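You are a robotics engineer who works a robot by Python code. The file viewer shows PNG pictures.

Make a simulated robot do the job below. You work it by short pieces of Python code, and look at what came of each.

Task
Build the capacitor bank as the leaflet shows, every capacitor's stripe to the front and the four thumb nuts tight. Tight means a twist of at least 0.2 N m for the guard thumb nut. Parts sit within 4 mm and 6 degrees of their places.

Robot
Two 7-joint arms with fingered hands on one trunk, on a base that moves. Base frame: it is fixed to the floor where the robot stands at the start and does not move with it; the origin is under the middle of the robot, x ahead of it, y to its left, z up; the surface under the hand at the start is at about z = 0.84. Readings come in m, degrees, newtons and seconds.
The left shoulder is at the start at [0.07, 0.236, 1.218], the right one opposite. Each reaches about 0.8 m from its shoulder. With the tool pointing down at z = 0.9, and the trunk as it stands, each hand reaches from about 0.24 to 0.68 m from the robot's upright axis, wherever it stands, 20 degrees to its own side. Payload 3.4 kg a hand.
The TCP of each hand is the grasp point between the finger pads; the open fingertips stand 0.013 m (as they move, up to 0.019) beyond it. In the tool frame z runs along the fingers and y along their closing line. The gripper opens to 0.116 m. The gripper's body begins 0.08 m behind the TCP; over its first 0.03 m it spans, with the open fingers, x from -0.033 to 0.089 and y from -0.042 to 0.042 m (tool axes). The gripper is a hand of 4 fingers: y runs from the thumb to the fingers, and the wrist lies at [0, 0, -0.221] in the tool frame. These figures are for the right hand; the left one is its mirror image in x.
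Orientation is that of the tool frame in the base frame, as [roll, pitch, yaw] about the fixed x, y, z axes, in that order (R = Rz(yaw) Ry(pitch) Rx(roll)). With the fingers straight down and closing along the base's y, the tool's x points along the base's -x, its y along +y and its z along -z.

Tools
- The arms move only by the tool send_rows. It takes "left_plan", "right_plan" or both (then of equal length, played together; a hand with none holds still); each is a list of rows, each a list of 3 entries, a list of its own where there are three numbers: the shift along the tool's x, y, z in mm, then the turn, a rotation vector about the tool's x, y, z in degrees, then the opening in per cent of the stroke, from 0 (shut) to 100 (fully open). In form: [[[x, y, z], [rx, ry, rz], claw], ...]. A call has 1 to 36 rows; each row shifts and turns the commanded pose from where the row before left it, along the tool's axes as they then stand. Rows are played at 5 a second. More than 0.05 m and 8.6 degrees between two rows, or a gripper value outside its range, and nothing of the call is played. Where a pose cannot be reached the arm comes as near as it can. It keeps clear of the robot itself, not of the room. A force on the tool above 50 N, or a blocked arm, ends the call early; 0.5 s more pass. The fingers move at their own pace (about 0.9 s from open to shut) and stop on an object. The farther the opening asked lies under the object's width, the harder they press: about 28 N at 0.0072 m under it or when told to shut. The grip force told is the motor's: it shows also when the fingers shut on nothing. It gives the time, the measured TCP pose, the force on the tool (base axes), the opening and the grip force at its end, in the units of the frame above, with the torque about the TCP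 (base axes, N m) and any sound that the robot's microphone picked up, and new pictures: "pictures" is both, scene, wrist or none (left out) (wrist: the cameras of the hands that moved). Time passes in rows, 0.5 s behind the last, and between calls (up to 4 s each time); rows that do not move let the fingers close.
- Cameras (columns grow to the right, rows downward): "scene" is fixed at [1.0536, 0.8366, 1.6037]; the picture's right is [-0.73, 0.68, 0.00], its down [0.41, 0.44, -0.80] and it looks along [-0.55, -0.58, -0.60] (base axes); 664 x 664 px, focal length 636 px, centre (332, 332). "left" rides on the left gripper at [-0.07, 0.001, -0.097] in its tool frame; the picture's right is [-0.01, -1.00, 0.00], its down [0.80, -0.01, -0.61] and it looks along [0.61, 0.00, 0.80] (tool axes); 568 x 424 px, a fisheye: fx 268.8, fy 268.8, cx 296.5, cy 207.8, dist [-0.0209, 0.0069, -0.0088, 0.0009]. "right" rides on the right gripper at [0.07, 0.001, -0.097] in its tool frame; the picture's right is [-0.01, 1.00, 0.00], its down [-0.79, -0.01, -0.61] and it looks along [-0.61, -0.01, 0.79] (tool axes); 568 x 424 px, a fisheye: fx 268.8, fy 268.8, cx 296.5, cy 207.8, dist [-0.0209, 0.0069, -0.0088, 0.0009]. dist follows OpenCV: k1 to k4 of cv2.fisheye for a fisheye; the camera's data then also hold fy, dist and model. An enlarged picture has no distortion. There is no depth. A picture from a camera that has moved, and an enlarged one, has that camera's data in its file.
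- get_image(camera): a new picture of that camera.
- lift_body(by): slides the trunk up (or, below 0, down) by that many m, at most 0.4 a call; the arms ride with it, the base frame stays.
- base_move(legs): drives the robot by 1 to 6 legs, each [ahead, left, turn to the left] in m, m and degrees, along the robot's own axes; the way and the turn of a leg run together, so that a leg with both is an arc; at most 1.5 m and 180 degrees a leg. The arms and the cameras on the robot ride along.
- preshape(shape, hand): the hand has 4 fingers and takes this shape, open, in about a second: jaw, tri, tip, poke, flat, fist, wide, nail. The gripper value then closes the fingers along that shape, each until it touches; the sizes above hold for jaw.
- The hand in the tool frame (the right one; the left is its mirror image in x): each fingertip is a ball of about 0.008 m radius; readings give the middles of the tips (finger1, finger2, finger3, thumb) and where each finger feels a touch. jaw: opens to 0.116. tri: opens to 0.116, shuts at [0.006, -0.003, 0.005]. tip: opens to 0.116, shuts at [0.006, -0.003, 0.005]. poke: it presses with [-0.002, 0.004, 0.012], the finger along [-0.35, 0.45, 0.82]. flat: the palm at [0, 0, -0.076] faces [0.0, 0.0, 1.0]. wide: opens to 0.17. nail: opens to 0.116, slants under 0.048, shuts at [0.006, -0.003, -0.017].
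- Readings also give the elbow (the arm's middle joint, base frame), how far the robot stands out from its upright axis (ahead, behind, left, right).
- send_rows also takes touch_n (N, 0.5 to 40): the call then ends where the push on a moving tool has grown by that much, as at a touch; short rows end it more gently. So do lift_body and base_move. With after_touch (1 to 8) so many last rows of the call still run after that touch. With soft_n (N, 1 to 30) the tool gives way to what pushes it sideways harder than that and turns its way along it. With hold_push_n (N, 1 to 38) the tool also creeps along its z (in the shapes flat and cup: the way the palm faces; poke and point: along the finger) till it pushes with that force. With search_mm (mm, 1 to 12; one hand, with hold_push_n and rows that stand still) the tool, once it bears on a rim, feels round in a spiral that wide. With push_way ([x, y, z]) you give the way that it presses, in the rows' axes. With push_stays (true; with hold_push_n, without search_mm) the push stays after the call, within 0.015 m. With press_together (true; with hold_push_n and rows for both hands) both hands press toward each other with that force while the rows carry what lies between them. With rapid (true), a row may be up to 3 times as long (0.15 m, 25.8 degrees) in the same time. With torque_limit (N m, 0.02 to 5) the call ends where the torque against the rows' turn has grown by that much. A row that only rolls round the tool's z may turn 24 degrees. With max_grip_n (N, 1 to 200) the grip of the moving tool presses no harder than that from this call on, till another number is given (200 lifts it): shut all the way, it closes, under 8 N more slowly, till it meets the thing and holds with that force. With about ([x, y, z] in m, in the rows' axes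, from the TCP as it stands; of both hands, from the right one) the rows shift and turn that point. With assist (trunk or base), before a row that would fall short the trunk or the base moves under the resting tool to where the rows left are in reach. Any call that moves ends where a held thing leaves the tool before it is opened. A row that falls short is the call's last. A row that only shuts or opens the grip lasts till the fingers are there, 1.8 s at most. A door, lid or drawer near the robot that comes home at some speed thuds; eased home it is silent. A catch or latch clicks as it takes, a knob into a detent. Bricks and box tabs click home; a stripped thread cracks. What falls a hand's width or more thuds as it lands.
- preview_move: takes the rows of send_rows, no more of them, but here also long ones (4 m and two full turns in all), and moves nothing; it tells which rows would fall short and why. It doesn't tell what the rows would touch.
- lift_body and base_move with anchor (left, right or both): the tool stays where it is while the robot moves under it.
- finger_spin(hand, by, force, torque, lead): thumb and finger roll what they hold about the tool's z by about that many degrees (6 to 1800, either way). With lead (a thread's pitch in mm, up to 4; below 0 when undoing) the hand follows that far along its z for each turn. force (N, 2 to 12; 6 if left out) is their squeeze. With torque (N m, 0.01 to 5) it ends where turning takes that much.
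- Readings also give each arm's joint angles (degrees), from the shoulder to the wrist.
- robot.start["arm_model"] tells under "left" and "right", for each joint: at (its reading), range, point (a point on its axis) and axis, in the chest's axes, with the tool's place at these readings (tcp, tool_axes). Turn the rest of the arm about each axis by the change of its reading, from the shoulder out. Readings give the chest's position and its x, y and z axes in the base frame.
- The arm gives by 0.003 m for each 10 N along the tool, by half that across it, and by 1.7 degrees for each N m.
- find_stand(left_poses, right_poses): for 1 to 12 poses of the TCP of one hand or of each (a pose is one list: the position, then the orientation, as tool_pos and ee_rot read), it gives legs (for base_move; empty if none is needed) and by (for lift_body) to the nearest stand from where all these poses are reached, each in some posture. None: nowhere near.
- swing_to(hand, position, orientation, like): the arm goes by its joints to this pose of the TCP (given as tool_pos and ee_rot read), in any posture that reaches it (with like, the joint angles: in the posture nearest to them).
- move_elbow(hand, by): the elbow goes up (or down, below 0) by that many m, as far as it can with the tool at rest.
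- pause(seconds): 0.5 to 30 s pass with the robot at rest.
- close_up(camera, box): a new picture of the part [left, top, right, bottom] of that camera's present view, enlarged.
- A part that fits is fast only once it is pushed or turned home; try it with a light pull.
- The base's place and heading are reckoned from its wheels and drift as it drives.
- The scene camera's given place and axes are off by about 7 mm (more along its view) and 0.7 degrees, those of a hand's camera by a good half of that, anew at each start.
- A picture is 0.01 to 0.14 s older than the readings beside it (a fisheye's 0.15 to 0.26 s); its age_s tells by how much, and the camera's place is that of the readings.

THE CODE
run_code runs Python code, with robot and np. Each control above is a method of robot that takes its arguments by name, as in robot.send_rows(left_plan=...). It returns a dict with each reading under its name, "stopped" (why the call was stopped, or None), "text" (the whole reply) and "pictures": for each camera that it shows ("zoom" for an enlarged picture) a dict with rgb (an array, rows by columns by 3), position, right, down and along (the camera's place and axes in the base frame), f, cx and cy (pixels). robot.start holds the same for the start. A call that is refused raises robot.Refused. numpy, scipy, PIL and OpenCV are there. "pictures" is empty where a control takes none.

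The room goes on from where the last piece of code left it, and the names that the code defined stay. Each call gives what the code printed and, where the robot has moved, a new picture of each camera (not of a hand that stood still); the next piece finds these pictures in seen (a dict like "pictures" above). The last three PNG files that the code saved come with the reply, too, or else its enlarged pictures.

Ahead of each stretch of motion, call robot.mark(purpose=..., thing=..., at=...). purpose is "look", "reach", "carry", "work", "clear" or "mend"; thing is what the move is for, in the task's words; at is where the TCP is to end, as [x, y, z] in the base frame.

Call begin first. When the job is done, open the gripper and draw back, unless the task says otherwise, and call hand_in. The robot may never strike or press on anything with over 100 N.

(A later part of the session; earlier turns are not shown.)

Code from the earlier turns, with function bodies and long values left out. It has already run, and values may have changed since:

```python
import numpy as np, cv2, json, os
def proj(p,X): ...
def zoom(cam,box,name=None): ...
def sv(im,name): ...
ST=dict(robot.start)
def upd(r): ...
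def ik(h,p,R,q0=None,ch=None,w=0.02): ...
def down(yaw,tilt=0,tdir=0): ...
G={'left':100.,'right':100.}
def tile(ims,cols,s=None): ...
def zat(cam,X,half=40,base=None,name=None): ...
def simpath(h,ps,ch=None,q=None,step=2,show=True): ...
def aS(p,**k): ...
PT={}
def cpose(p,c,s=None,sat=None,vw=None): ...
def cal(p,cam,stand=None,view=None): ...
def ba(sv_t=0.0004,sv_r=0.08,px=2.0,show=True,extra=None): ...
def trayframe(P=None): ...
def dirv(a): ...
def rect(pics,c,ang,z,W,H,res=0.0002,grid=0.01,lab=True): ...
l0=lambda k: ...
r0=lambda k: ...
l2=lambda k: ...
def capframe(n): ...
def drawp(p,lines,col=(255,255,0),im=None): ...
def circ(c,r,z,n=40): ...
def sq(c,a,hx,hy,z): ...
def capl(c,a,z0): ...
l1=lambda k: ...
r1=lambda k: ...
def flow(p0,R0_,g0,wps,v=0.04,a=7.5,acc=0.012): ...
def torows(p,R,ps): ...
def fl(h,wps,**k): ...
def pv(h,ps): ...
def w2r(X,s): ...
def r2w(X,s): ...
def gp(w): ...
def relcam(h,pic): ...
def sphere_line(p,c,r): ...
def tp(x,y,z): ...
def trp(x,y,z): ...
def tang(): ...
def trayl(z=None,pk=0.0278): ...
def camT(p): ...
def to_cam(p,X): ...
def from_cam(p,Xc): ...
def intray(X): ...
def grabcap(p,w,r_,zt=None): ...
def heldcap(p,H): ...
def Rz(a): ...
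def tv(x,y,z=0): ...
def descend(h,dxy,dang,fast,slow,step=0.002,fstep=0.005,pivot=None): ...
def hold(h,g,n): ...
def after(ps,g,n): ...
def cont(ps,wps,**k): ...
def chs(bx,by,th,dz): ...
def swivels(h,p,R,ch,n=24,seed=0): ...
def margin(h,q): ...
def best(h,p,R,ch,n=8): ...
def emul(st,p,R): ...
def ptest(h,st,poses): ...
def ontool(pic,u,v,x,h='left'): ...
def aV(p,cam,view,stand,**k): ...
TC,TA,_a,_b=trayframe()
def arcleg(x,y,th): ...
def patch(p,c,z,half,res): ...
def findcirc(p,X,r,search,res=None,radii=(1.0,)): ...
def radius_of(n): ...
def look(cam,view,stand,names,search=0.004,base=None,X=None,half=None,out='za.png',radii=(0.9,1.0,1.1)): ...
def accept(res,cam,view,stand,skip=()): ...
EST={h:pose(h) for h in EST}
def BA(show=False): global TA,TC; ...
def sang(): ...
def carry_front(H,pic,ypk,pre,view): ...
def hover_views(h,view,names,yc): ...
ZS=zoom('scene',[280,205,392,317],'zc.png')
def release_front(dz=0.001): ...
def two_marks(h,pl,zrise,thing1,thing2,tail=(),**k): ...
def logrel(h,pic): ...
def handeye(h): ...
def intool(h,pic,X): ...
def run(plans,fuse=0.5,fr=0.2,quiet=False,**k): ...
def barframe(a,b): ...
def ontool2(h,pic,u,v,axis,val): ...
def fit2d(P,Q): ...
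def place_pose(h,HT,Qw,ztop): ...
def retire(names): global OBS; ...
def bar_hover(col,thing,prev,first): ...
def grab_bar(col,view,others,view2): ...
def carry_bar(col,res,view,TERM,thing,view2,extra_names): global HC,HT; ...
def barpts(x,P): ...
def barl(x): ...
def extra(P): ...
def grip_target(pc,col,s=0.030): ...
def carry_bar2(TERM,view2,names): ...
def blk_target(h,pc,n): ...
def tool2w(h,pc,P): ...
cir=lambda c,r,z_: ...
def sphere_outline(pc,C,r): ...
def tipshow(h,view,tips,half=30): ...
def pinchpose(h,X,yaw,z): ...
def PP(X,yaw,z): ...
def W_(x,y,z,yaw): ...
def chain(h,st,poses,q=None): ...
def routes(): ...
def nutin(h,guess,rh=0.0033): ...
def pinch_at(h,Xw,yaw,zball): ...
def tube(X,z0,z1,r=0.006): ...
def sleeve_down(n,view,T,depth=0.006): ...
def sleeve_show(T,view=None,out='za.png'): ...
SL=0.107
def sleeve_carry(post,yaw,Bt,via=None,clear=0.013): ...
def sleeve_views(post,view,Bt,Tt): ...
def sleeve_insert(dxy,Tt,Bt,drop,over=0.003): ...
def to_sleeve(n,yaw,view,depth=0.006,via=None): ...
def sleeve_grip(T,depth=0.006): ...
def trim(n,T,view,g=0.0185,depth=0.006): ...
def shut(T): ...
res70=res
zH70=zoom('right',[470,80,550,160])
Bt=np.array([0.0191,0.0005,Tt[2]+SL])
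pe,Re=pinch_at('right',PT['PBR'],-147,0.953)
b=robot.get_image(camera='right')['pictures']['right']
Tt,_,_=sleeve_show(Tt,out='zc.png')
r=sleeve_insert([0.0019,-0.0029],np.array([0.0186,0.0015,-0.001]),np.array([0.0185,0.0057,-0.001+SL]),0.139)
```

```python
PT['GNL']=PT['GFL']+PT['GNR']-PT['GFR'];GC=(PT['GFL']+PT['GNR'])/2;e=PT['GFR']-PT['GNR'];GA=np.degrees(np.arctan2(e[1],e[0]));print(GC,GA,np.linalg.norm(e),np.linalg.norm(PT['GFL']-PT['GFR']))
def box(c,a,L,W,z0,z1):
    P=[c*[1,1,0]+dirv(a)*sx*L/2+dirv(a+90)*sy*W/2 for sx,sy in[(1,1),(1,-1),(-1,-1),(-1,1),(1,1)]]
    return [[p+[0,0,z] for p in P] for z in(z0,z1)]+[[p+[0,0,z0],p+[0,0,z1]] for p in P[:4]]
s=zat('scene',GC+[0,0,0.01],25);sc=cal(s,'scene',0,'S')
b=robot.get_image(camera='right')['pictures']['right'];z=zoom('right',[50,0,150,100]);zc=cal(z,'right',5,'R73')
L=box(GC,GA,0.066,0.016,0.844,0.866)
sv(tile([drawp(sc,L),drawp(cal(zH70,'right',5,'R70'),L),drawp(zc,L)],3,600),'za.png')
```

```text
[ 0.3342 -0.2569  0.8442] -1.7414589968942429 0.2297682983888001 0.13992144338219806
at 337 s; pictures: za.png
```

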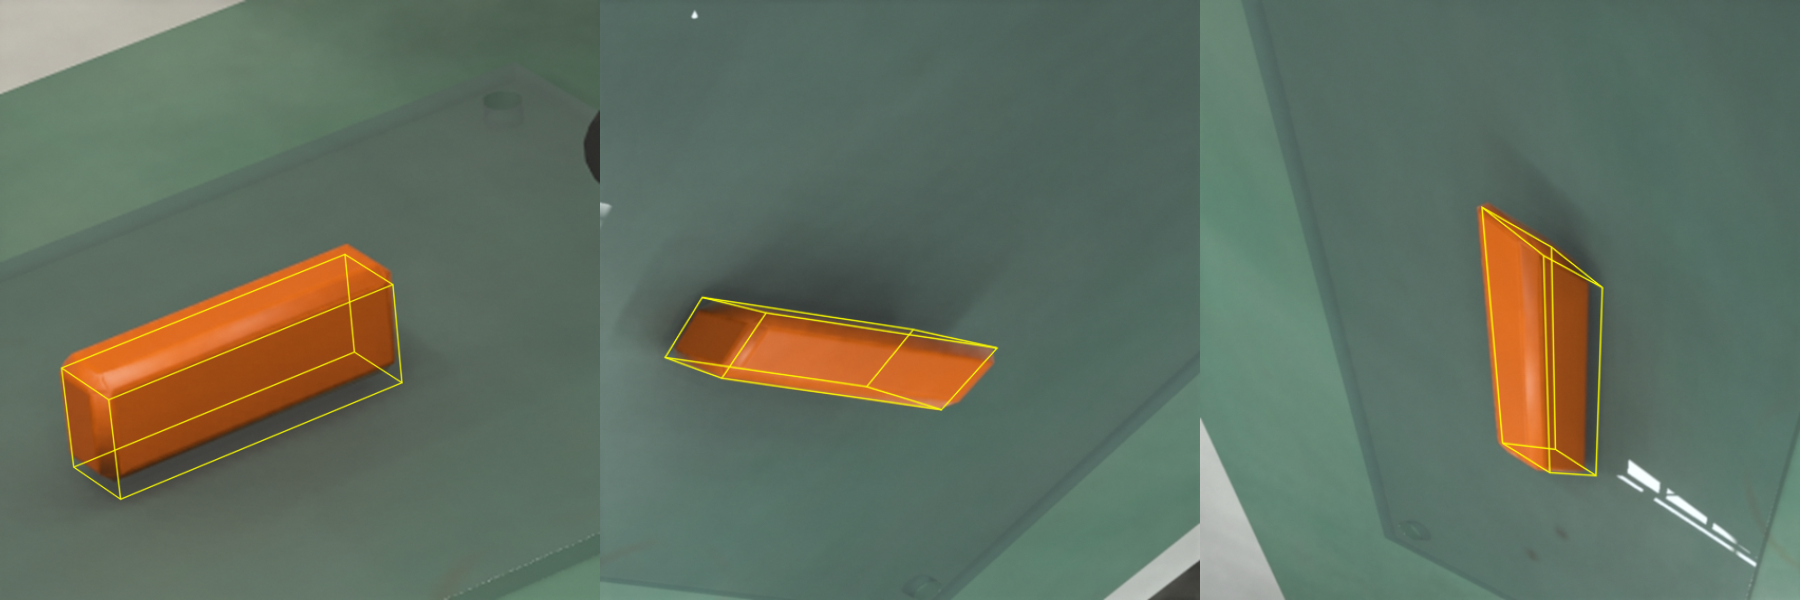

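```python
pg=w2r(GC,5);pg[2]=0.8635;ag=GA-sang();ptr=w2r(TC,5)
for yaw,y2 in ((ag-180,tang()-90),(ag,tang()-90),(ag,tang()+90)):
    p,R=EST['right'];ym=(-147+yaw)/2
    pl=fl('right',[dict(p=p+[0,0,0.06],r=0.02),dict(p=pg+[0.03,0.07,0.13],R=down(ym),r=0.05),dict(p=pg+[0,0,0.05],R=down(yaw),r=0.01),dict(p=pg,r=0.0)])
    p2=cont(pl,[dict(p=pg+[0,0,0.03],r=0.01),dict(p=pg+[0.03,0.0,0.16],r=0.04),dict(p=[0.33,-0.10,1.03],R=down((yaw+y2)/2)),dict(p=[ptr[0],ptr[1],1.02],R=down(y2),r=0.0),dict(p=[ptr[0],ptr[1],0.98])])
    print(round(yaw),round(y2));pv('right',pl+p2);simpath('right',pl+p2,step=6)
```

```text
-182 -93
30 rows; every row is in reach
0 [ 0.3381 -0.0551  0.9699] [ 82.  71. -82. 121. -93.  93. 159.] 0.0 0.0 [ 0.3671 -0.3502  1.1868]
6 [ 0.3515 -0.2214  0.9585] [ 81. 113. -87. 138. -92.  84. 160.] 0.0 0.0 [ 0.2595 -0.51    1.2132]
12 [ 0.3363 -0.2607  0.9009] [  76.  120.  -99.  141. -102.   72.  166.] 0.0 0.0 [ 0.2294 -0.528   1.2224]
18 [ 0.3458 -0.1732  1.027 ] [ 85. 101. -75. 135. -82.  97. 155.] 0.0 0.0 [ 0.3024 -0.4723  1.209 ]
24 [ 0.2911 -0.0174  1.0246] [ 86.  62. -77. 121. -87.  99. 135.] 0.0 0.0 [ 0.3741 -0.3062  1.1954]
29 [0.2581 0.0527 0.98  ] [ 83.  46. -81. 111. -93.  95. 120.] 0.0 0.0 [ 0.3682 -0.2305  1.1776]
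-2 -93
43 rows; every row is in reach
0 [ 0.3381 -0.0551  0.9699] [ 82.  71. -82. 121. -93.  93. 159.] 0.0 0.0 [ 0.3671 -0.3502  1.1868]
6 [ 0.351  -0.1211  1.0055] [ 85.  88. -79. 129. -87.  95. 116.] 0.0 0.0 [ 0.3395 -0.4214  1.2014]
12 [ 0.3582 -0.1942  0.9819] [ 83. 106. -83. 135. -89.  89.  59.] 0.0 0.0 [ 0.2847 -0.4899  1.2092]
18 [ 0.343  -0.2412  0.9358] [ 78. 118. -91. 140. -95.  79.   8.] 0.0 0.0 [ 0.241  -0.5217  1.2199]
24 [ 0.3346 -0.2607  0.8767] [  73.  118. -101.  139. -105.   67.  -12.] 0.0 0.0 [ 0.2403 -0.5215  1.2249]
30 [ 0.3512 -0.1985  1.026 ] [ 82. 107. -73. 136. -81.  95.  12.] 0.0 0.0 [ 0.2804 -0.4934  1.2154]
36 [ 0.303  -0.0427  1.0262] [ 83.  68. -73. 124. -86. 100.  83.] 0.0 0.0 [ 0.3705 -0.3349  1.1931]
42 [0.2581 0.0527 0.98  ] [ 81.  46. -80. 111. -94.  96. 120.] 0.0 0.0 [ 0.3677 -0.2302  1.1725]
-2 87
43 rows; every row is in reach
0 [ 0.3381 -0.0551  0.9699] [ 82.  71. -82. 121. -93.  93. 159.] 0.0 0.0 [ 0.3671 -0.3502  1.1868]
6 [ 0.351  -0.1211  1.0055] [ 85.  88. -79. 129. -87.  95. 116.] 0.0 0.0 [ 0.3395 -0.4214  1.2014]
12 [ 0.3582 -0.1942  0.9819] [ 83. 106. -83. 135. -89.  89.  59.] 0.0 0.0 [ 0.2847 -0.4899  1.2092]
18 [ 0.343  -0.2412  0.9358] [ 78. 118. -91. 140. -95.  79.   8.] 0.0 0.0 [ 0.241  -0.5217  1.2199]
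24 [ 0.3346 -0.2607  0.8764] [  73.  118. -101.  139. -105.   67.  -12.] 0.0 0.0 [ 0.2405 -0.5215  1.2248]
30 [ 0.3515 -0.1999  1.026 ] [ 83. 107. -74. 136. -81.  95. -23.] 0.0 0.0 [ 0.2794 -0.4944  1.2141]
36 [ 0.3031 -0.0427  1.0263] [ 84.  68. -74. 124. -86. 100. -40.] 0.0 0.0 [ 0.3704 -0.3353  1.1943]
42 [0.2581 0.0527 0.98  ] [ 81.  46. -80. 111. -94.  96. -60.] 0.0 0.0 [ 0.3678 -0.2305  1.1735]
at 337 s; pictures: scene
```

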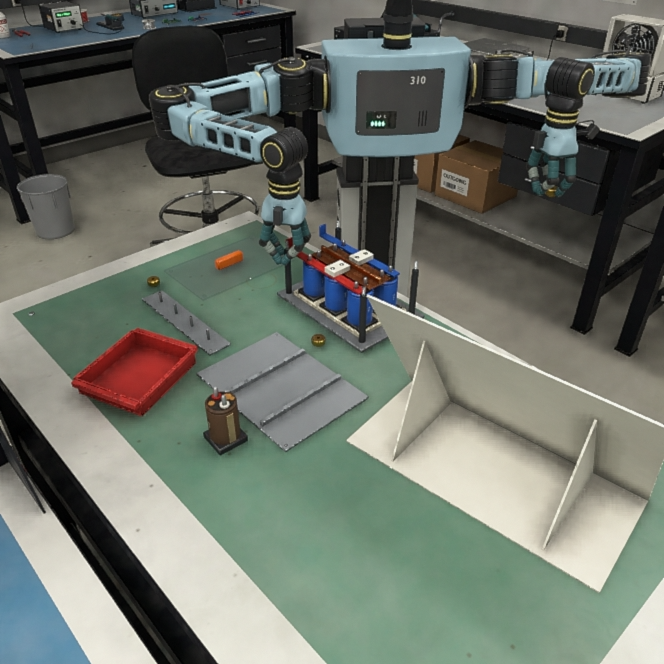

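```python
yaw=ag-180;p,R=EST['right']
pl=[(p+[0,0,0.0008],R,gp(0.016)),(p+[0,0,0.004],R,gp(0.018))]
pl+=cont(pl,[dict(p=p+[0,0,0.066],g=gp(0.022),r=0.02,v=0.02),dict(p=pg+[0.03,0.06,0.14],R=down(yaw+12),g=gp(0.032),r=0.06),dict(p=pg+[0.004,0.004,0.07],R=down(yaw),r=0.015),dict(p=pg+[0,0,0.04],v=0.02)],v=0.04)
if pv('right',pl): r=two_marks('right',pl,0.045,'sleeve','guard')
b=robot.get_image(camera='right')['pictures']['right'];logrel('right',b)
z=zoom('right',[226,60,366,200]);zc=cal(z,'right',5,'R74')
sv(drawp(zc,box(GC,GA,0.066,0.016,0.8462,0.8695)),'za.png')
res=look('right','R74',5,['nutC','nutB'],base=b,radii=(1.1,),out='zb.png')
```

```text
14 rows; every row is in reach
right err mm [-1.7 -2.1 -0.5] deg [0.2  0.09 0.02]
t 341.7 stopped: None
right [0.3329, -0.2628, 0.903] [179.8, -0.1, 177.7] F [1.1, 0.3, 0.0] T [0.0, -0.01, 0.02] w 0.0303 gf 0.0 q [77.2, 121.1, -100.1, 141.3, -102.6, 71.6, 166.1] elb [0.2271, -0.5352, 1.2269]
['left_touch: [[-0.0174, 0.0119, 0.0047], -, -, [-0.0173, -0.0128, 0.0036]]', "right joints allow a turn about the tool's z of: [0.0, -340.0]"]
nutC off mm [ 0.5 -0.2] score 0.21 r 3.3
nutB out of view
at 342 s; pictures: scene, right, za.png, zb.png
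```

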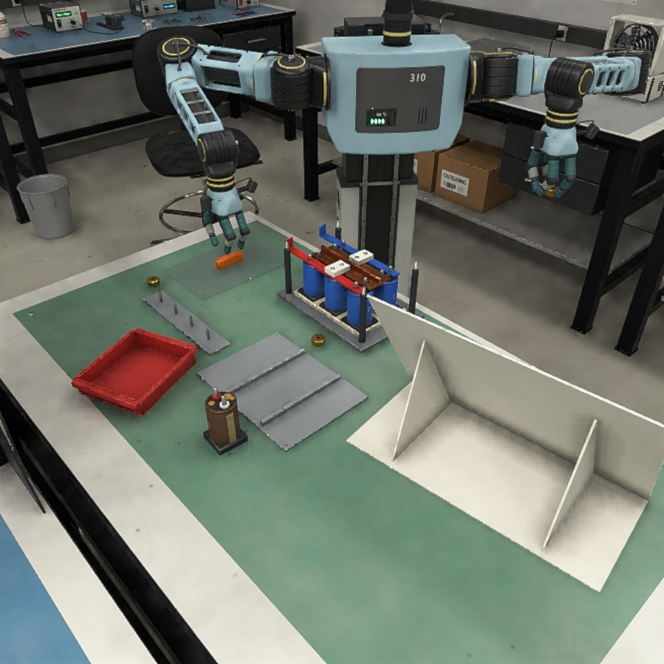

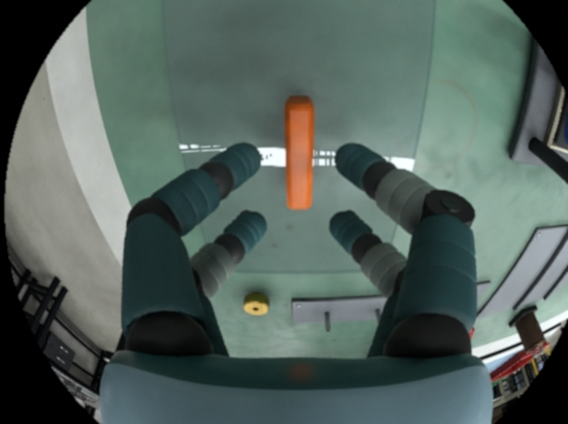

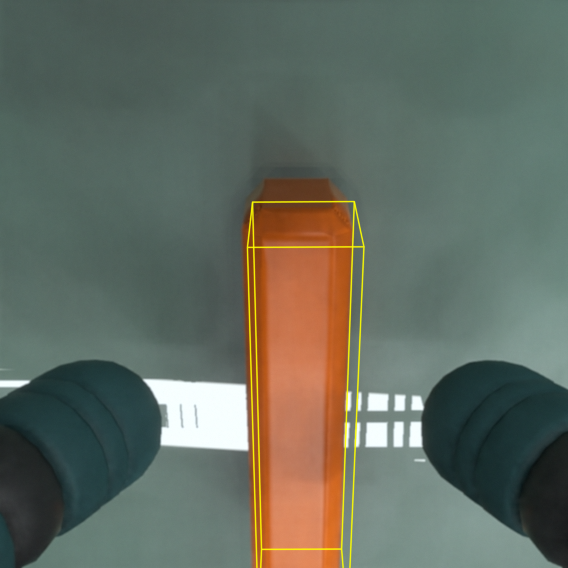

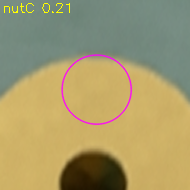

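```python
r=upd(robot.pause(seconds=0.5));print(r['right_tool_pos'],r['right_ee_rot'],r['chest position'],r['robot x, y, heading'])
b=robot.get_image(camera='right')['pictures']['right'];logrel('right',b)
z=zoom('right',[226,80,376,230]);zc=cal(z,'right',5,'R74')
s=zat('scene',GC+[0,0,0.03],35);sc=cal(s,'scene',0,'S')
bc=cal(b,'right',5,'R74');tips=[sphere_outline(sc,tool2w('right',bc,[sx*0.019,sy*0.0232,0.0045]),0.008) for sx in(1,-1) for sy in (1,-1)]
sv(tile([drawp(zc,box(GC,GA,0.066,0.016,0.8462,0.8695)),drawp(sc,box(GC,GA,0.066,0.016,0.8462,0.8695)+tips)],2,664),'za.png')
res=look('right','R74',5,['nutC','rs1'],base=b,radii=(1.1,),search=0.011,out='zb.png')
```

```text
[0.3327, -0.2627, 0.9031] [179.8, -0.1, 177.7] [-0.1287, -0.1969, 1.2042] [-0.1311, -0.1994, 52.4]
nutC off mm [ 0.5 -1. ] score 1.46 r 3.3
rs1 off mm [ 1.5 -1. ] score 0.75 r 2.2
at 342 s; pictures: scene, za.png, zb.png
```

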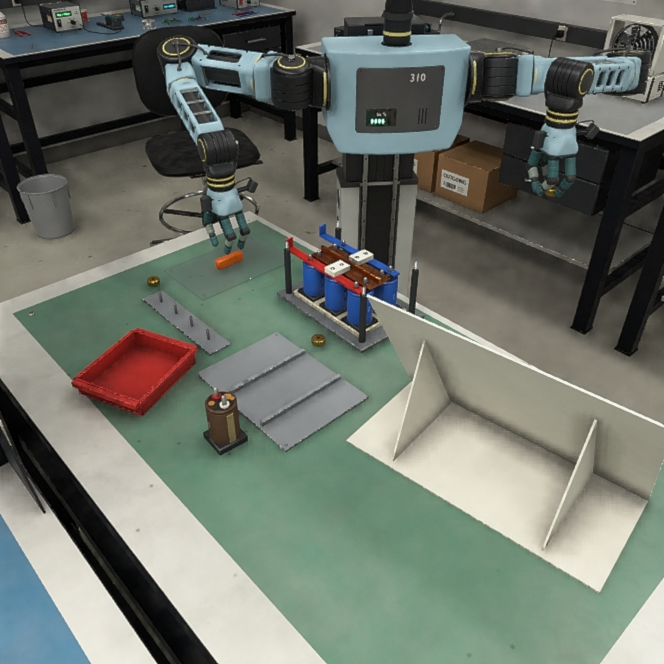

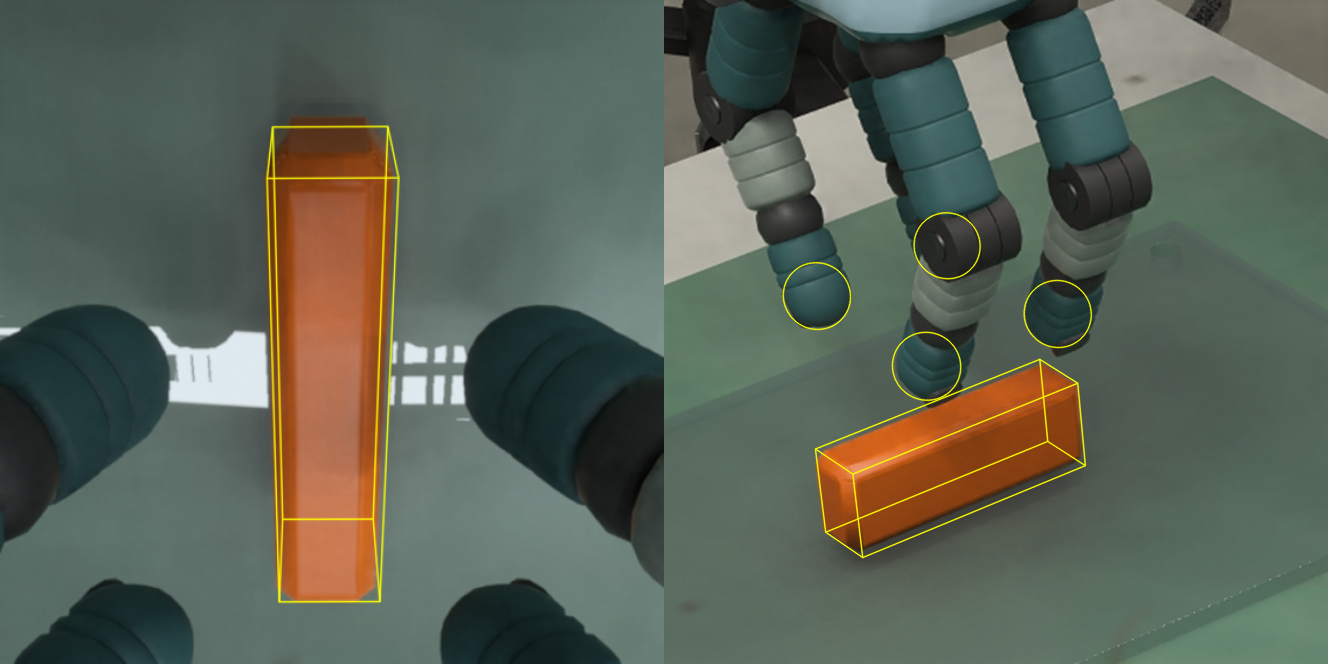

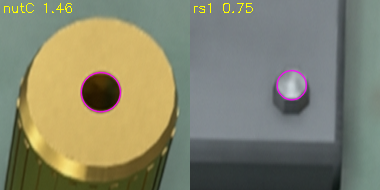

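```python
Hc=intool('right',zc,np.r_[GC[:2],0.859])+[0.0005,-0.0005,0];print(Hc)
p,R=EST['right'];e=Hc-[-0.0003,0.0005,0.0045];dz=e[2];e[2]=0;d=R@e;d[2]=0
ps=descend('right',d,0,dz-0.008,0.008,step=0.004,fstep=0.009);g0=G['right']
ps=[(a,b_,g0+(gp(0.024)-g0)*min(1,(i+1)/3)) for i,(a,b_,_) in enumerate(ps)];ps+=after(ps,gp(0.024),1)
robot.mark(purpose='reach',thing='guard',at=[float(x) for x in ps[-1][0]])
r=run({'right':ps},touch_n=4)
b=robot.get_image(camera='right')['pictures']['right'];logrel('right',b);bc=cal(b,'right',5,'R75')
z=zoom('right',[216,100,386,270]);zc=cal(z,'right',5,'R75')
sv(drawp(zc,box(GC,GA,0.066,0.015,0.8462,0.8695)),'za.png');print(intool('right',zc,np.r_[GC[:2],0.859]))
```

```text
[-0.0015  0.002   0.0438]
right err mm [ 2.   0.2 -1.2] deg [0.16 0.07 0.02]
t 344.3 stopped: None
right [0.337, -0.2601, 0.8628] [179.8, -0.1, 177.7] F [-0.2, -0.2, 0.4] T [0.01, -0.01, 0.01] w 0.0251 gf 0.1 q [74.2, 116.0, -106.0, 137.4, -108.4, 64.6, 169.0] elb [0.2451, -0.5179, 1.2213]
['left_touch: [[-0.0163, 0.0118, 0.0037], -, -, [-0.0165, -0.014, 0.004]]', "right joints allow a turn about the tool's z of: [0.0, -340.0]"]
[0.0002 0.0013 0.0052]
at 344 s; pictures: scene, right, za.png
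```

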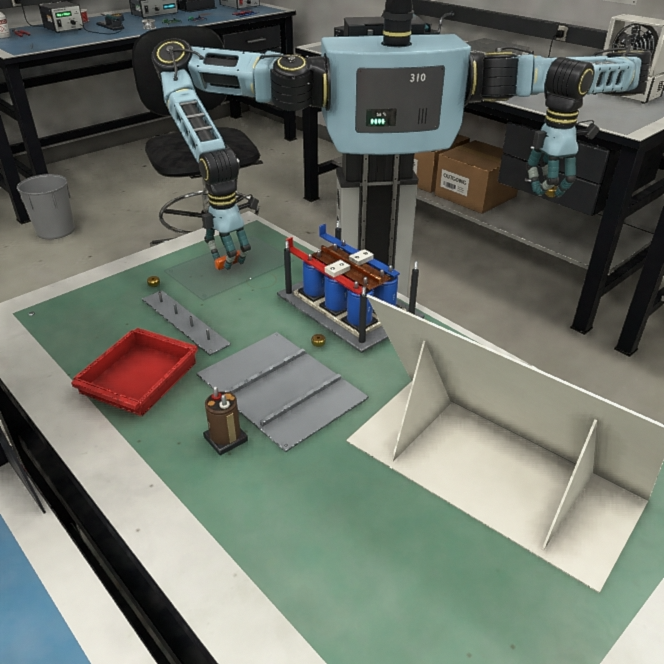

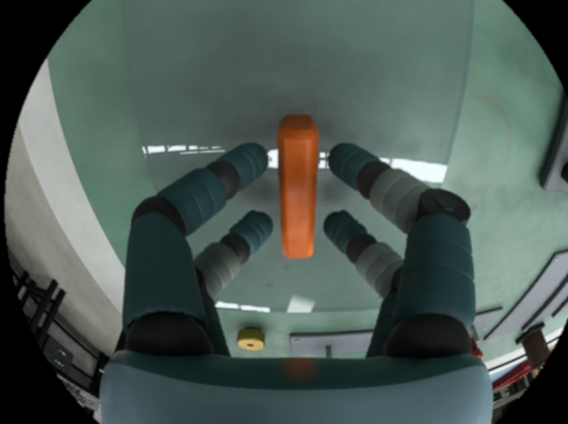

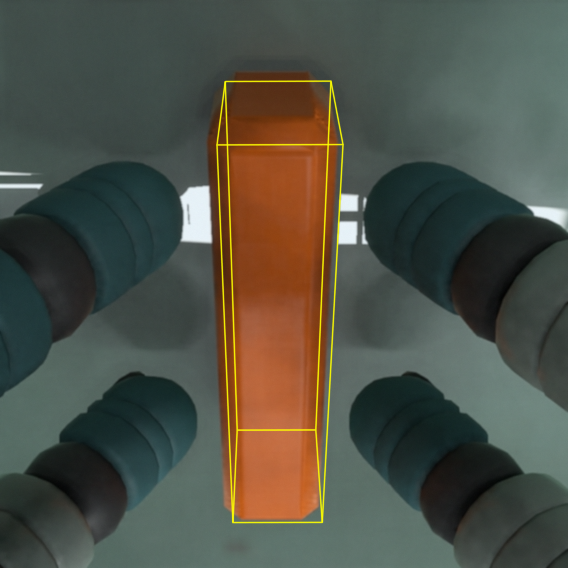

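```python
p,R=EST['right']
ps=[(p,R,gp(0.017)),(p,R,gp(0.0108))];ps+=after(ps,gp(0.0108),2)
r=run({'right':ps},max_grip_n=18);print(r['right_fingertips'])
b=robot.get_image(camera='right')['pictures']['right'];logrel('right',b);bc=cal(b,'right',5,'R76')
GT={n:intool('right',bc,np.r_[PT[n][:2],0.8462]) for n in ['GFL','GFR','GNL','GNR']};print(GT)
print({n:proj(bc,np.r_[PT[n][:2],0.8462]).round() for n in GT})
```

```text
right err mm [ 0.9  0.1 -0.9] deg [ 0.13 -0.04 -0.08]
t 345.9 stopped: None
right [0.3369, -0.2601, 0.8625] [179.8, 0.0, 177.6] F [0.3, 0.2, 0.3] T [0.02, -0.04, -0.04] w 0.0192 gf 17.3 q [74.1, 116.1, -106.0, 137.5, -108.6, 64.5, 169.2] elb [0.2451, -0.5179, 1.2213]
['left_mean force: [0.16, -0.04, -0.5]', 'left_touch: [[-0.0172, 0.0123, 0.0039], -, -, [-0.0169, -0.0141, 0.0043]]', 'right_mean force: [0.24, 0.6, -0.14]', 'right_touch: [[0.0186, 0.0077, 0.0034], [-0.0188, 0.0081, 0.003], [-0.0187, -0.0077, 0.0031], [0.0187, -0.0075, 0.0024]]', "right joints allow a turn about the tool's z of: [0.0, -340.0]"]
[[0.0191, 0.0136, 0.0031], [-0.0192, 0.0136, 0.0031], [-0.0184, -0.0128, 0.0029], [0.0191, -0.0136, 0.0021]]
{'GFL': array([-0.1147,  0.071 ,  0.0179]), 'GFR': array([-0.1147, -0.0689,  0.0175]), 'GNL': array([0.1151, 0.0712, 0.0181]), 'GNR': array([ 0.1151, -0.0687,  0.0177])}
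{'GFL': array([384., 302.]), 'GFR': array([214., 302.]), 'GNL': array([456., -29.]), 'GNR': array([141., -30.])}
at 346 s; pictures: scene, right
```

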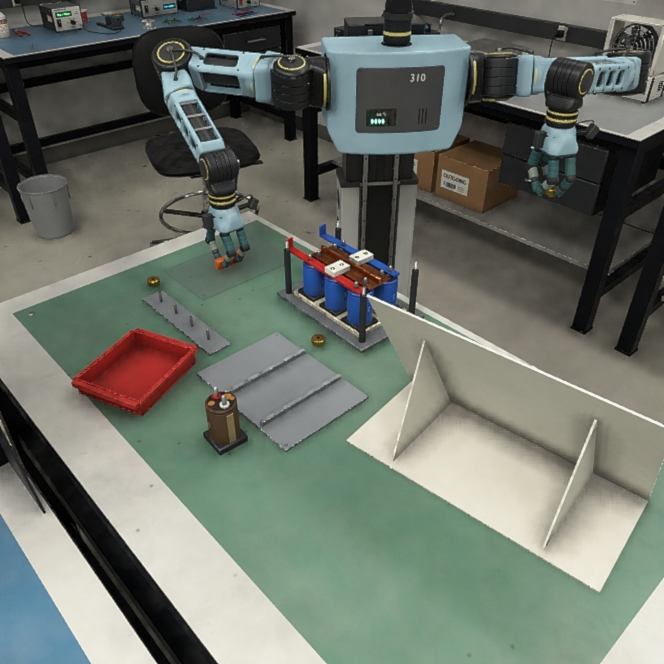

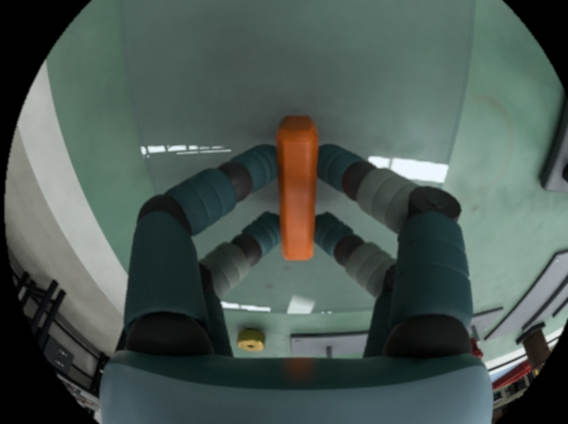

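```python
retire(['GFL','GFR','GNR'])
p,R=EST['right']
robot.mark(purpose='carry',thing='guard',at=[float(ptr[0]),float(ptr[1]),0.981])
pl=fl('right',[dict(p=p+[0.002,0,0.02],r=0.005,v=0.008),dict(p=p+[0.012,0.006,0.05],v=0.015)],acc=0.005);pl+=after(pl,G['right'],1)
if pv('right',pl): r=run({'right':pl})
GTs=np.array([GT[n] for n in ['GFL','GFR','GNR','GNL']])+[0.0004,-0.001,0]
def gmodel(Hs,th=0.005,m=0.012):
    "outline and holes of the guard from its four top hole centres"
    c=Hs.mean(0);ex=(Hs[2]+Hs[3]-Hs[0]-Hs[1]);ex/=np.linalg.norm(ex);ey=(Hs[0]+Hs[3]-Hs[1]-Hs[2]);ey/=np.linalg.norm(ey);n=np.cross(ex,ey);n*=-np.sign(n[2])
    P=[c+sx*ex*(0.1149+m)+sy*ey*(0.07+m) for sx,sy in[(1,1),(1,-1),(-1,-1),(-1,1),(1,1)]]
    E=[a+(b_-a)*t for a,b_ in zip(P[:-1],P[1:]) for t in np.linspace(0,1,25)]
    return [E]+[[h+0.0042*(ex*np.cos(t)+ey*np.sin(t)) for t in np.linspace(0,2*np.pi,40)] for h in Hs]
b=robot.get_image(camera='right')['pictures']['right'];logrel('right',b);bc=cal(b,'right',5,'R77')
Hs=np.array([tool2w('right',bc,t) for t in GTs])
s=zat('scene',Hs.mean(0),75);sc=cal(s,'scene',0,'S')
sv(np.hstack([sc['rgb'],drawp(sc,gmodel(Hs))]),'za.png')
```

```text
8 rows; every row is in reach
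right err mm [-1.4 -0.1  0.3] deg [0.11 0.07 0.03]
t 347.9 stopped: None
right [0.3471, -0.2543, 0.9132] [179.8, -0.1, 177.7] F [-0.3, -0.4, -3.0] T [0.0, -0.04, -0.04] w 0.0192 gf 17.8 q [81.0, 118.7, -100.9, 138.6, -101.4, 74.3, 165.5] elb [0.2357, -0.5252, 1.2222]
['left_touch: [[-0.0162, 0.0119, 0.0038], -, -, [-0.0169, -0.0139, 0.0043]]', 'right_touch: [[0.0189, 0.008, 0.0032], [-0.0181, 0.0078, 0.0028], [-0.0191, -0.0086, 0.0024], [0.0192, -0.0082, 0.0016]]', "right joints allow a turn about the tool's z of: [0.0, -340.0]"]
at 348 s; pictures: scene, right, za.png
```

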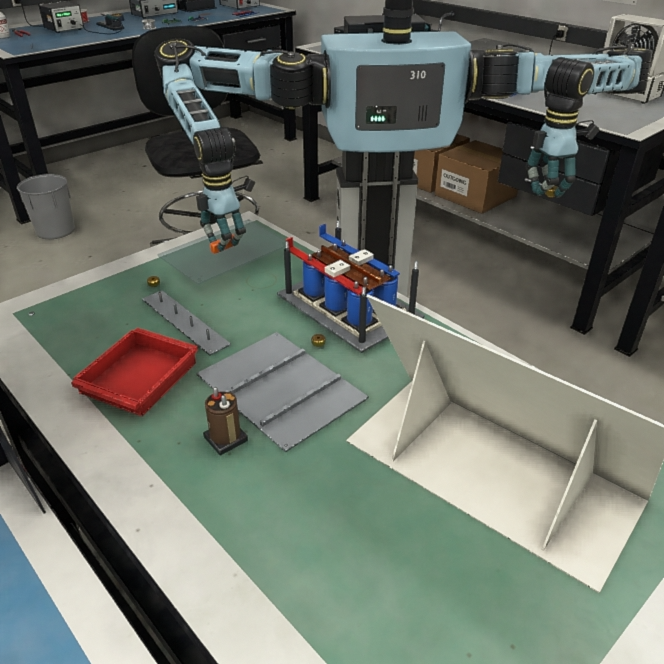

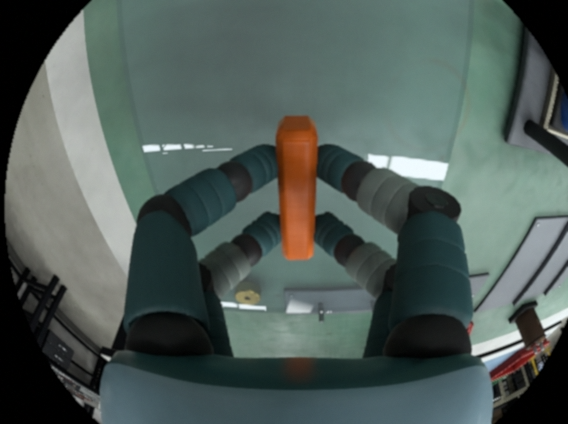

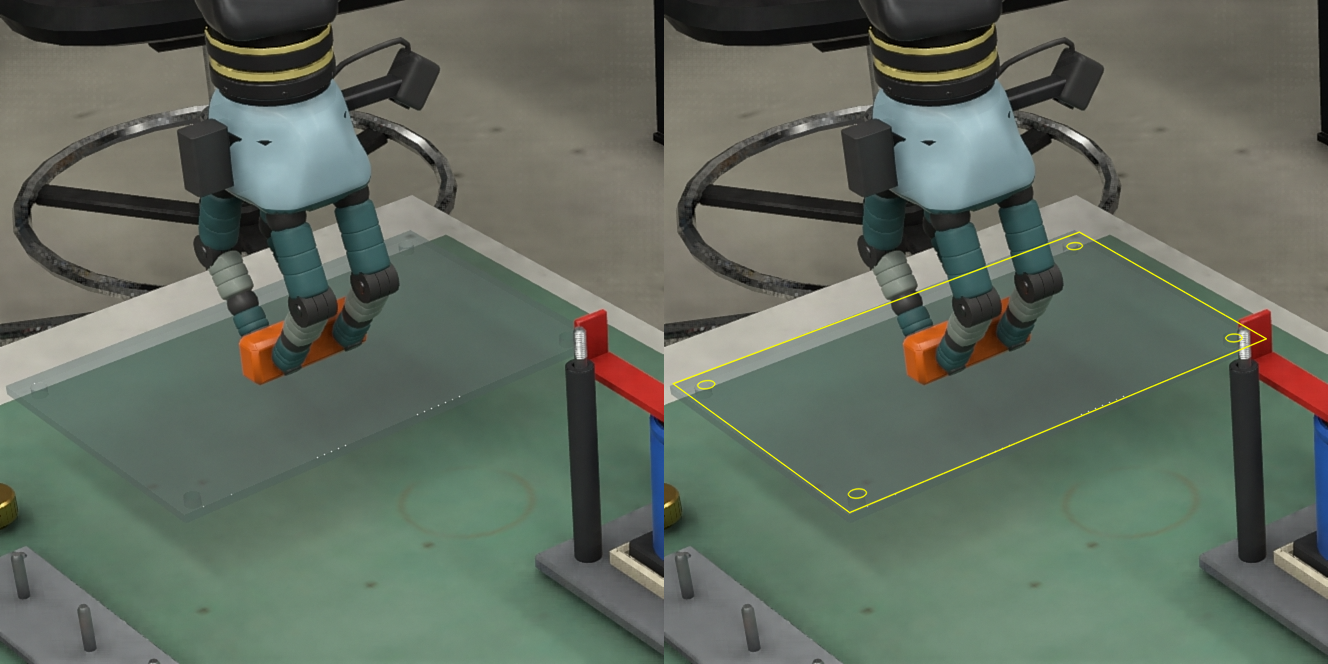

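```python
print(ST['chest position'])
Qp=[PT['PBL'],PT['PFL'],PT['PFR'],PT['PBR']]
cands=[]
for k in (0,2):
    for Qo in ([Qp[(i+k)%4] for i in range(4)],[Qp[(k+1-i)%4] for i in range(4)]):
        pT,RT=place_pose('right',GTs,Qo,0.9635);e=np.abs((GTs@RT.T+pT)[:,:2]-np.array([w2r(q,5) for q in Qo])[:,:2]).max();yw=np.degrees(np.arctan2(RT[1,0],RT[0,0]));print(pT,yw,e);cands.append((e+abs(yw+93)*1e-3,pT,RT,Qo))
_,pT,RT,Qg=min(cands,key=lambda c:c[0])
p,R=EST['right']
pl=fl('right',[dict(p=[0.365,-0.235,1.035],r=0.035,v=0.03),dict(p=[0.335,-0.10,1.04],R=down(-140),r=0.08),dict(p=pT+[0.008,-0.02,0.052],R=RT,r=0.015),dict(p=pT+[0,0,0.030],v=0.012)],v=0.03,acc=0.007,a=6.5);pl+=after(pl,G['right'],2)
print(min(q[0][2] for q in pl if q[0][1]>-0.2))
for q in pl[:9]: print(q[0].round(3),round(np.degrees(np.arctan2(q[1][1,0],q[1][0,0]))))
ok=pv('right',pl)
```

```text
[-0.1275, -0.1967, 1.2111]
[0.2583 0.0533 0.9813] -93.22191958089779 0.13994481911312762
[0.2583 0.0533 0.9813] -93.31086930802532 0.000186014294325354
[0.2579 0.0521 0.9813] 86.77808041910221 0.1399448191131276
[0.2579 0.0521 0.9813] 86.68913069197471 0.00018601429432529848
1.0112743344280533
[ 0.349 -0.253  0.92 ] 178
[ 0.351 -0.251  0.934] 178
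[ 0.354 -0.248  0.955] 178
[ 0.358 -0.243  0.982] 178
[ 0.361 -0.238  1.011] 178
[ 0.361 -0.22   1.032] -177
[ 0.357 -0.199  1.036] -171
[ 0.352 -0.178  1.037] -165
[ 0.348 -0.158  1.038] -158
24 rows; every row is in reach
at 348 s; pictures: scene
```

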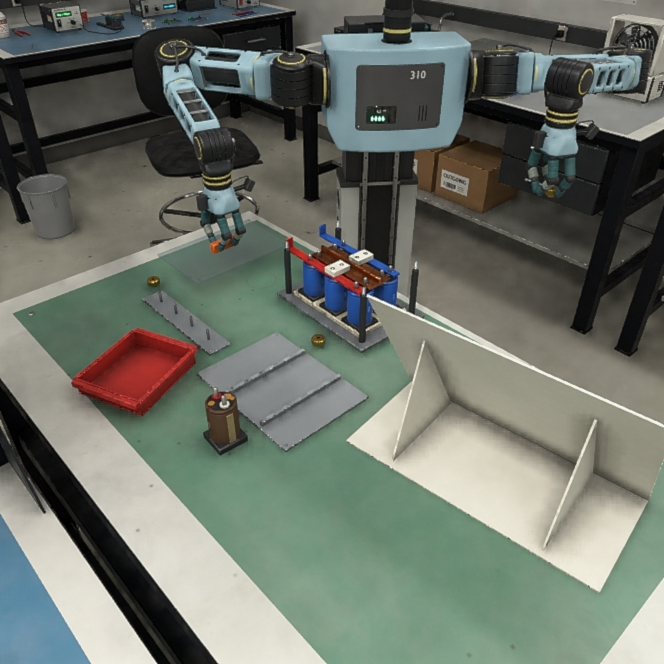

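```python
r=run({'right':pl})
def guard_views(view,half=14):
    global Hs,ZS
    b=robot.get_image(camera='right')['pictures']['right'];logrel('right',b);bc=cal(b,'right',5,view)
    Hs=np.array([tool2w('right',bc,t) for t in GTs]);base=robot.get_image(camera='scene')['pictures']['scene'];ims=[];ZS=[]
    for H,Q in zip(Hs,Qg):
        s=zat('scene',(H+Q)/2,half,base=base);sc=cal(s,'scene',0,'S');ZS.append(sc)
        im=sc['rgb'].astype(float);m=np.median(im,axis=(0,1));im=np.clip((im-m)*2.2+120,0,255).astype(np.uint8)
        ims.append(drawp(sc,[cir(Q,0.002,Q[2])],(255,0,255),drawp(sc,gmodel(Hs),im=np.ascontiguousarray(im))))
    sv(tile(ims,2),'za.png');print(((Hs-np.array(Qg))*1000).round(1));return b
b=guard_views('R78')
```

```text
right err mm [ 0.8  0.6 -0.5] deg [-0.11 -0.09 -0.09]
t 352.7 stopped: None
right [0.2591, 0.0539, 1.0108] [-179.9, -0.1, -93.4] F [-0.9, 0.1, -3.7] T [0.01, 0.01, -0.03] w 0.0197 gf 18.3 q [85.8, 46.0, -80.6, 111.3, -90.5, 97.1, 120.7] elb [0.3695, -0.2313, 1.1948]
['left_mean force: [0.27, -0.07, -0.53]', 'left_touch: [[-0.0169, 0.0126, 0.0041], -, -, [-0.0173, -0.0141, 0.0044]]', 'right_mean force: [-0.24, 0.84, -2.95]', 'right_touch: [[0.0192, 0.0061, 0.0032], [-0.0194, 0.0079, 0.0033], [-0.019, -0.0078, 0.0031], [0.019, -0.0092, 0.0017]]', "right joints allow a turn about the tool's z of: [50.0, -290.0]"]
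[[ 0.4 -0.8 14.5]
 [ 0.1 -0.6 15.5]
 [ 0.  -0.6 15.6]
 [ 0.1 -0.7 15. ]]
at 353 s; pictures: scene, right, za.png
```

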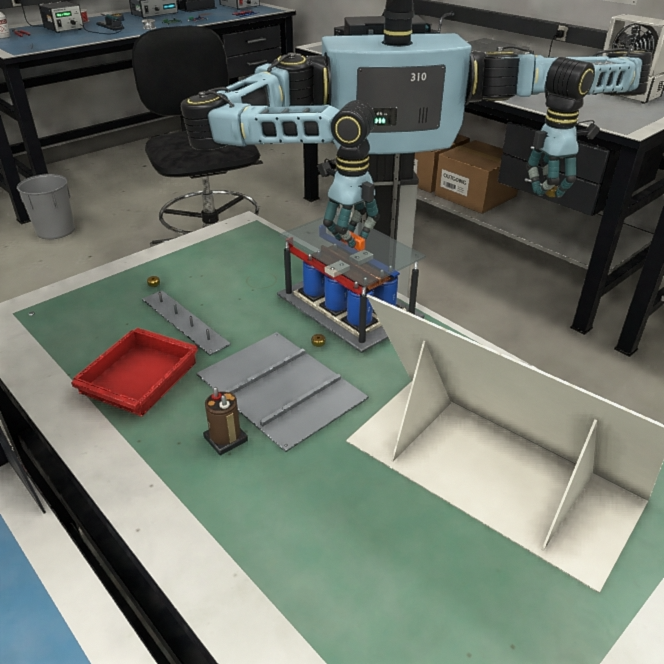

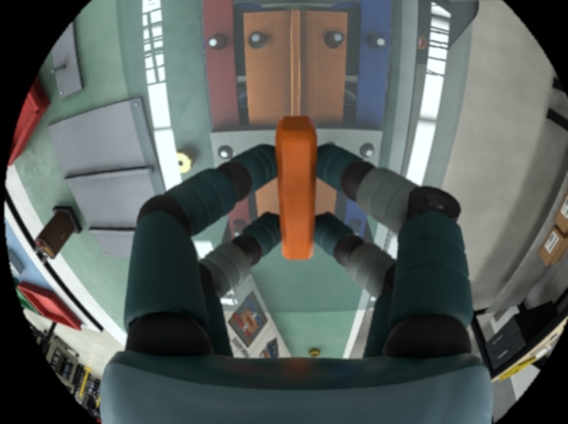

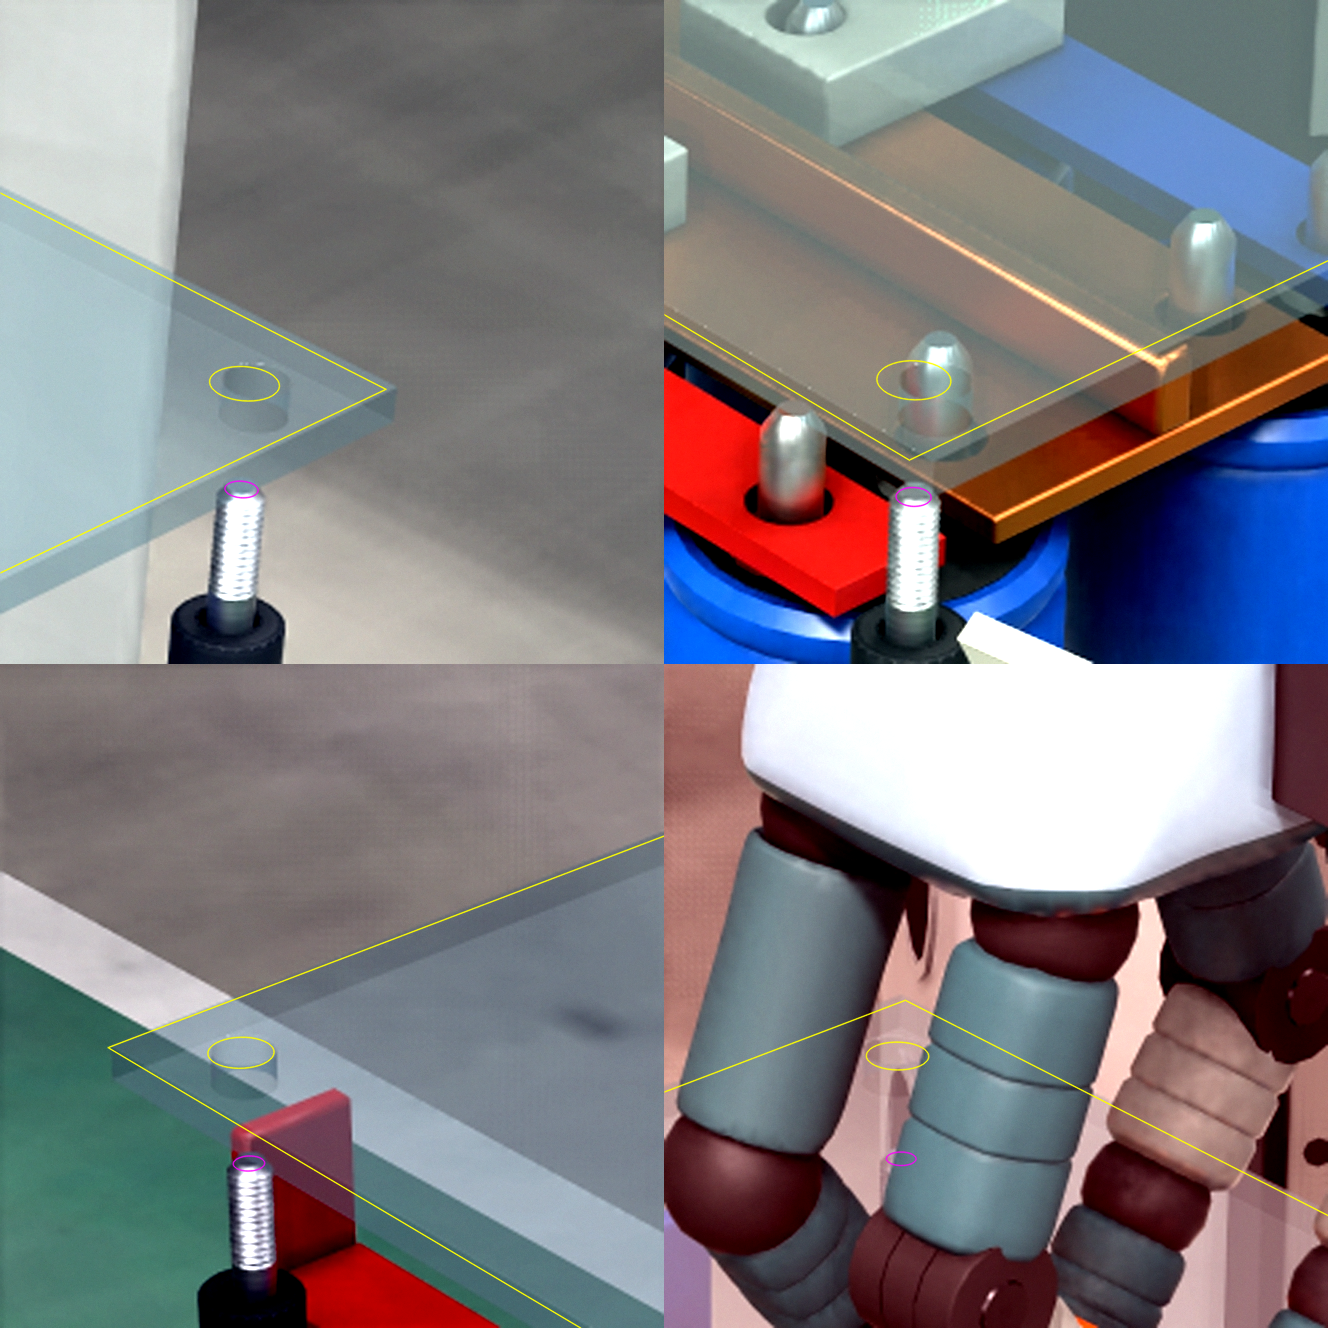

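```python
res=look('right','R78',5,['BRr','BRw','FRr','FRw','BMr','FMw'],base=b,radii=(1.0,),out='zb.png')
ims=[]
for box_ in ([100,10,170,80],[430,10,500,80],[261,280,331,350]):
    z=zoom('right',box_);zc=cal(z,'right',5,'R78');ims.append(drawp(zc,gmodel(Hs)+gmodel(Hs-[0,0,0.005])[:1]))
sv(tile(ims,3,560),'za.png')
l=robot.get_image(camera='left')['pictures']['left'];lc=cal(l,'left',5,'L79');print([proj(lc,h).round() for h in Hs]);sv(l['rgb'].repeat(2,0).repeat(2,1),'zc.png')
```

```text
BRr off mm [ 0.6 -0. ] score 1.34 r 2.0
BRw off mm [0.7 0.1] score 1.06 r 2.0
FRr off mm [0.8 0.2] score 0.95 r 2.0
FRw off mm [1.  0.2] score 1.05 r 2.0
BMr off mm [ 0.7 -0. ] score 1.32 r 2.0
FMw off mm [ 1.1 -0. ] score 1.11 r 2.0
[array([344., 350.]), array([362., 371.]), array([259., 385.]), array([221., 365.])]
at 353 s; pictures: zb.png, za.png, zc.png
```

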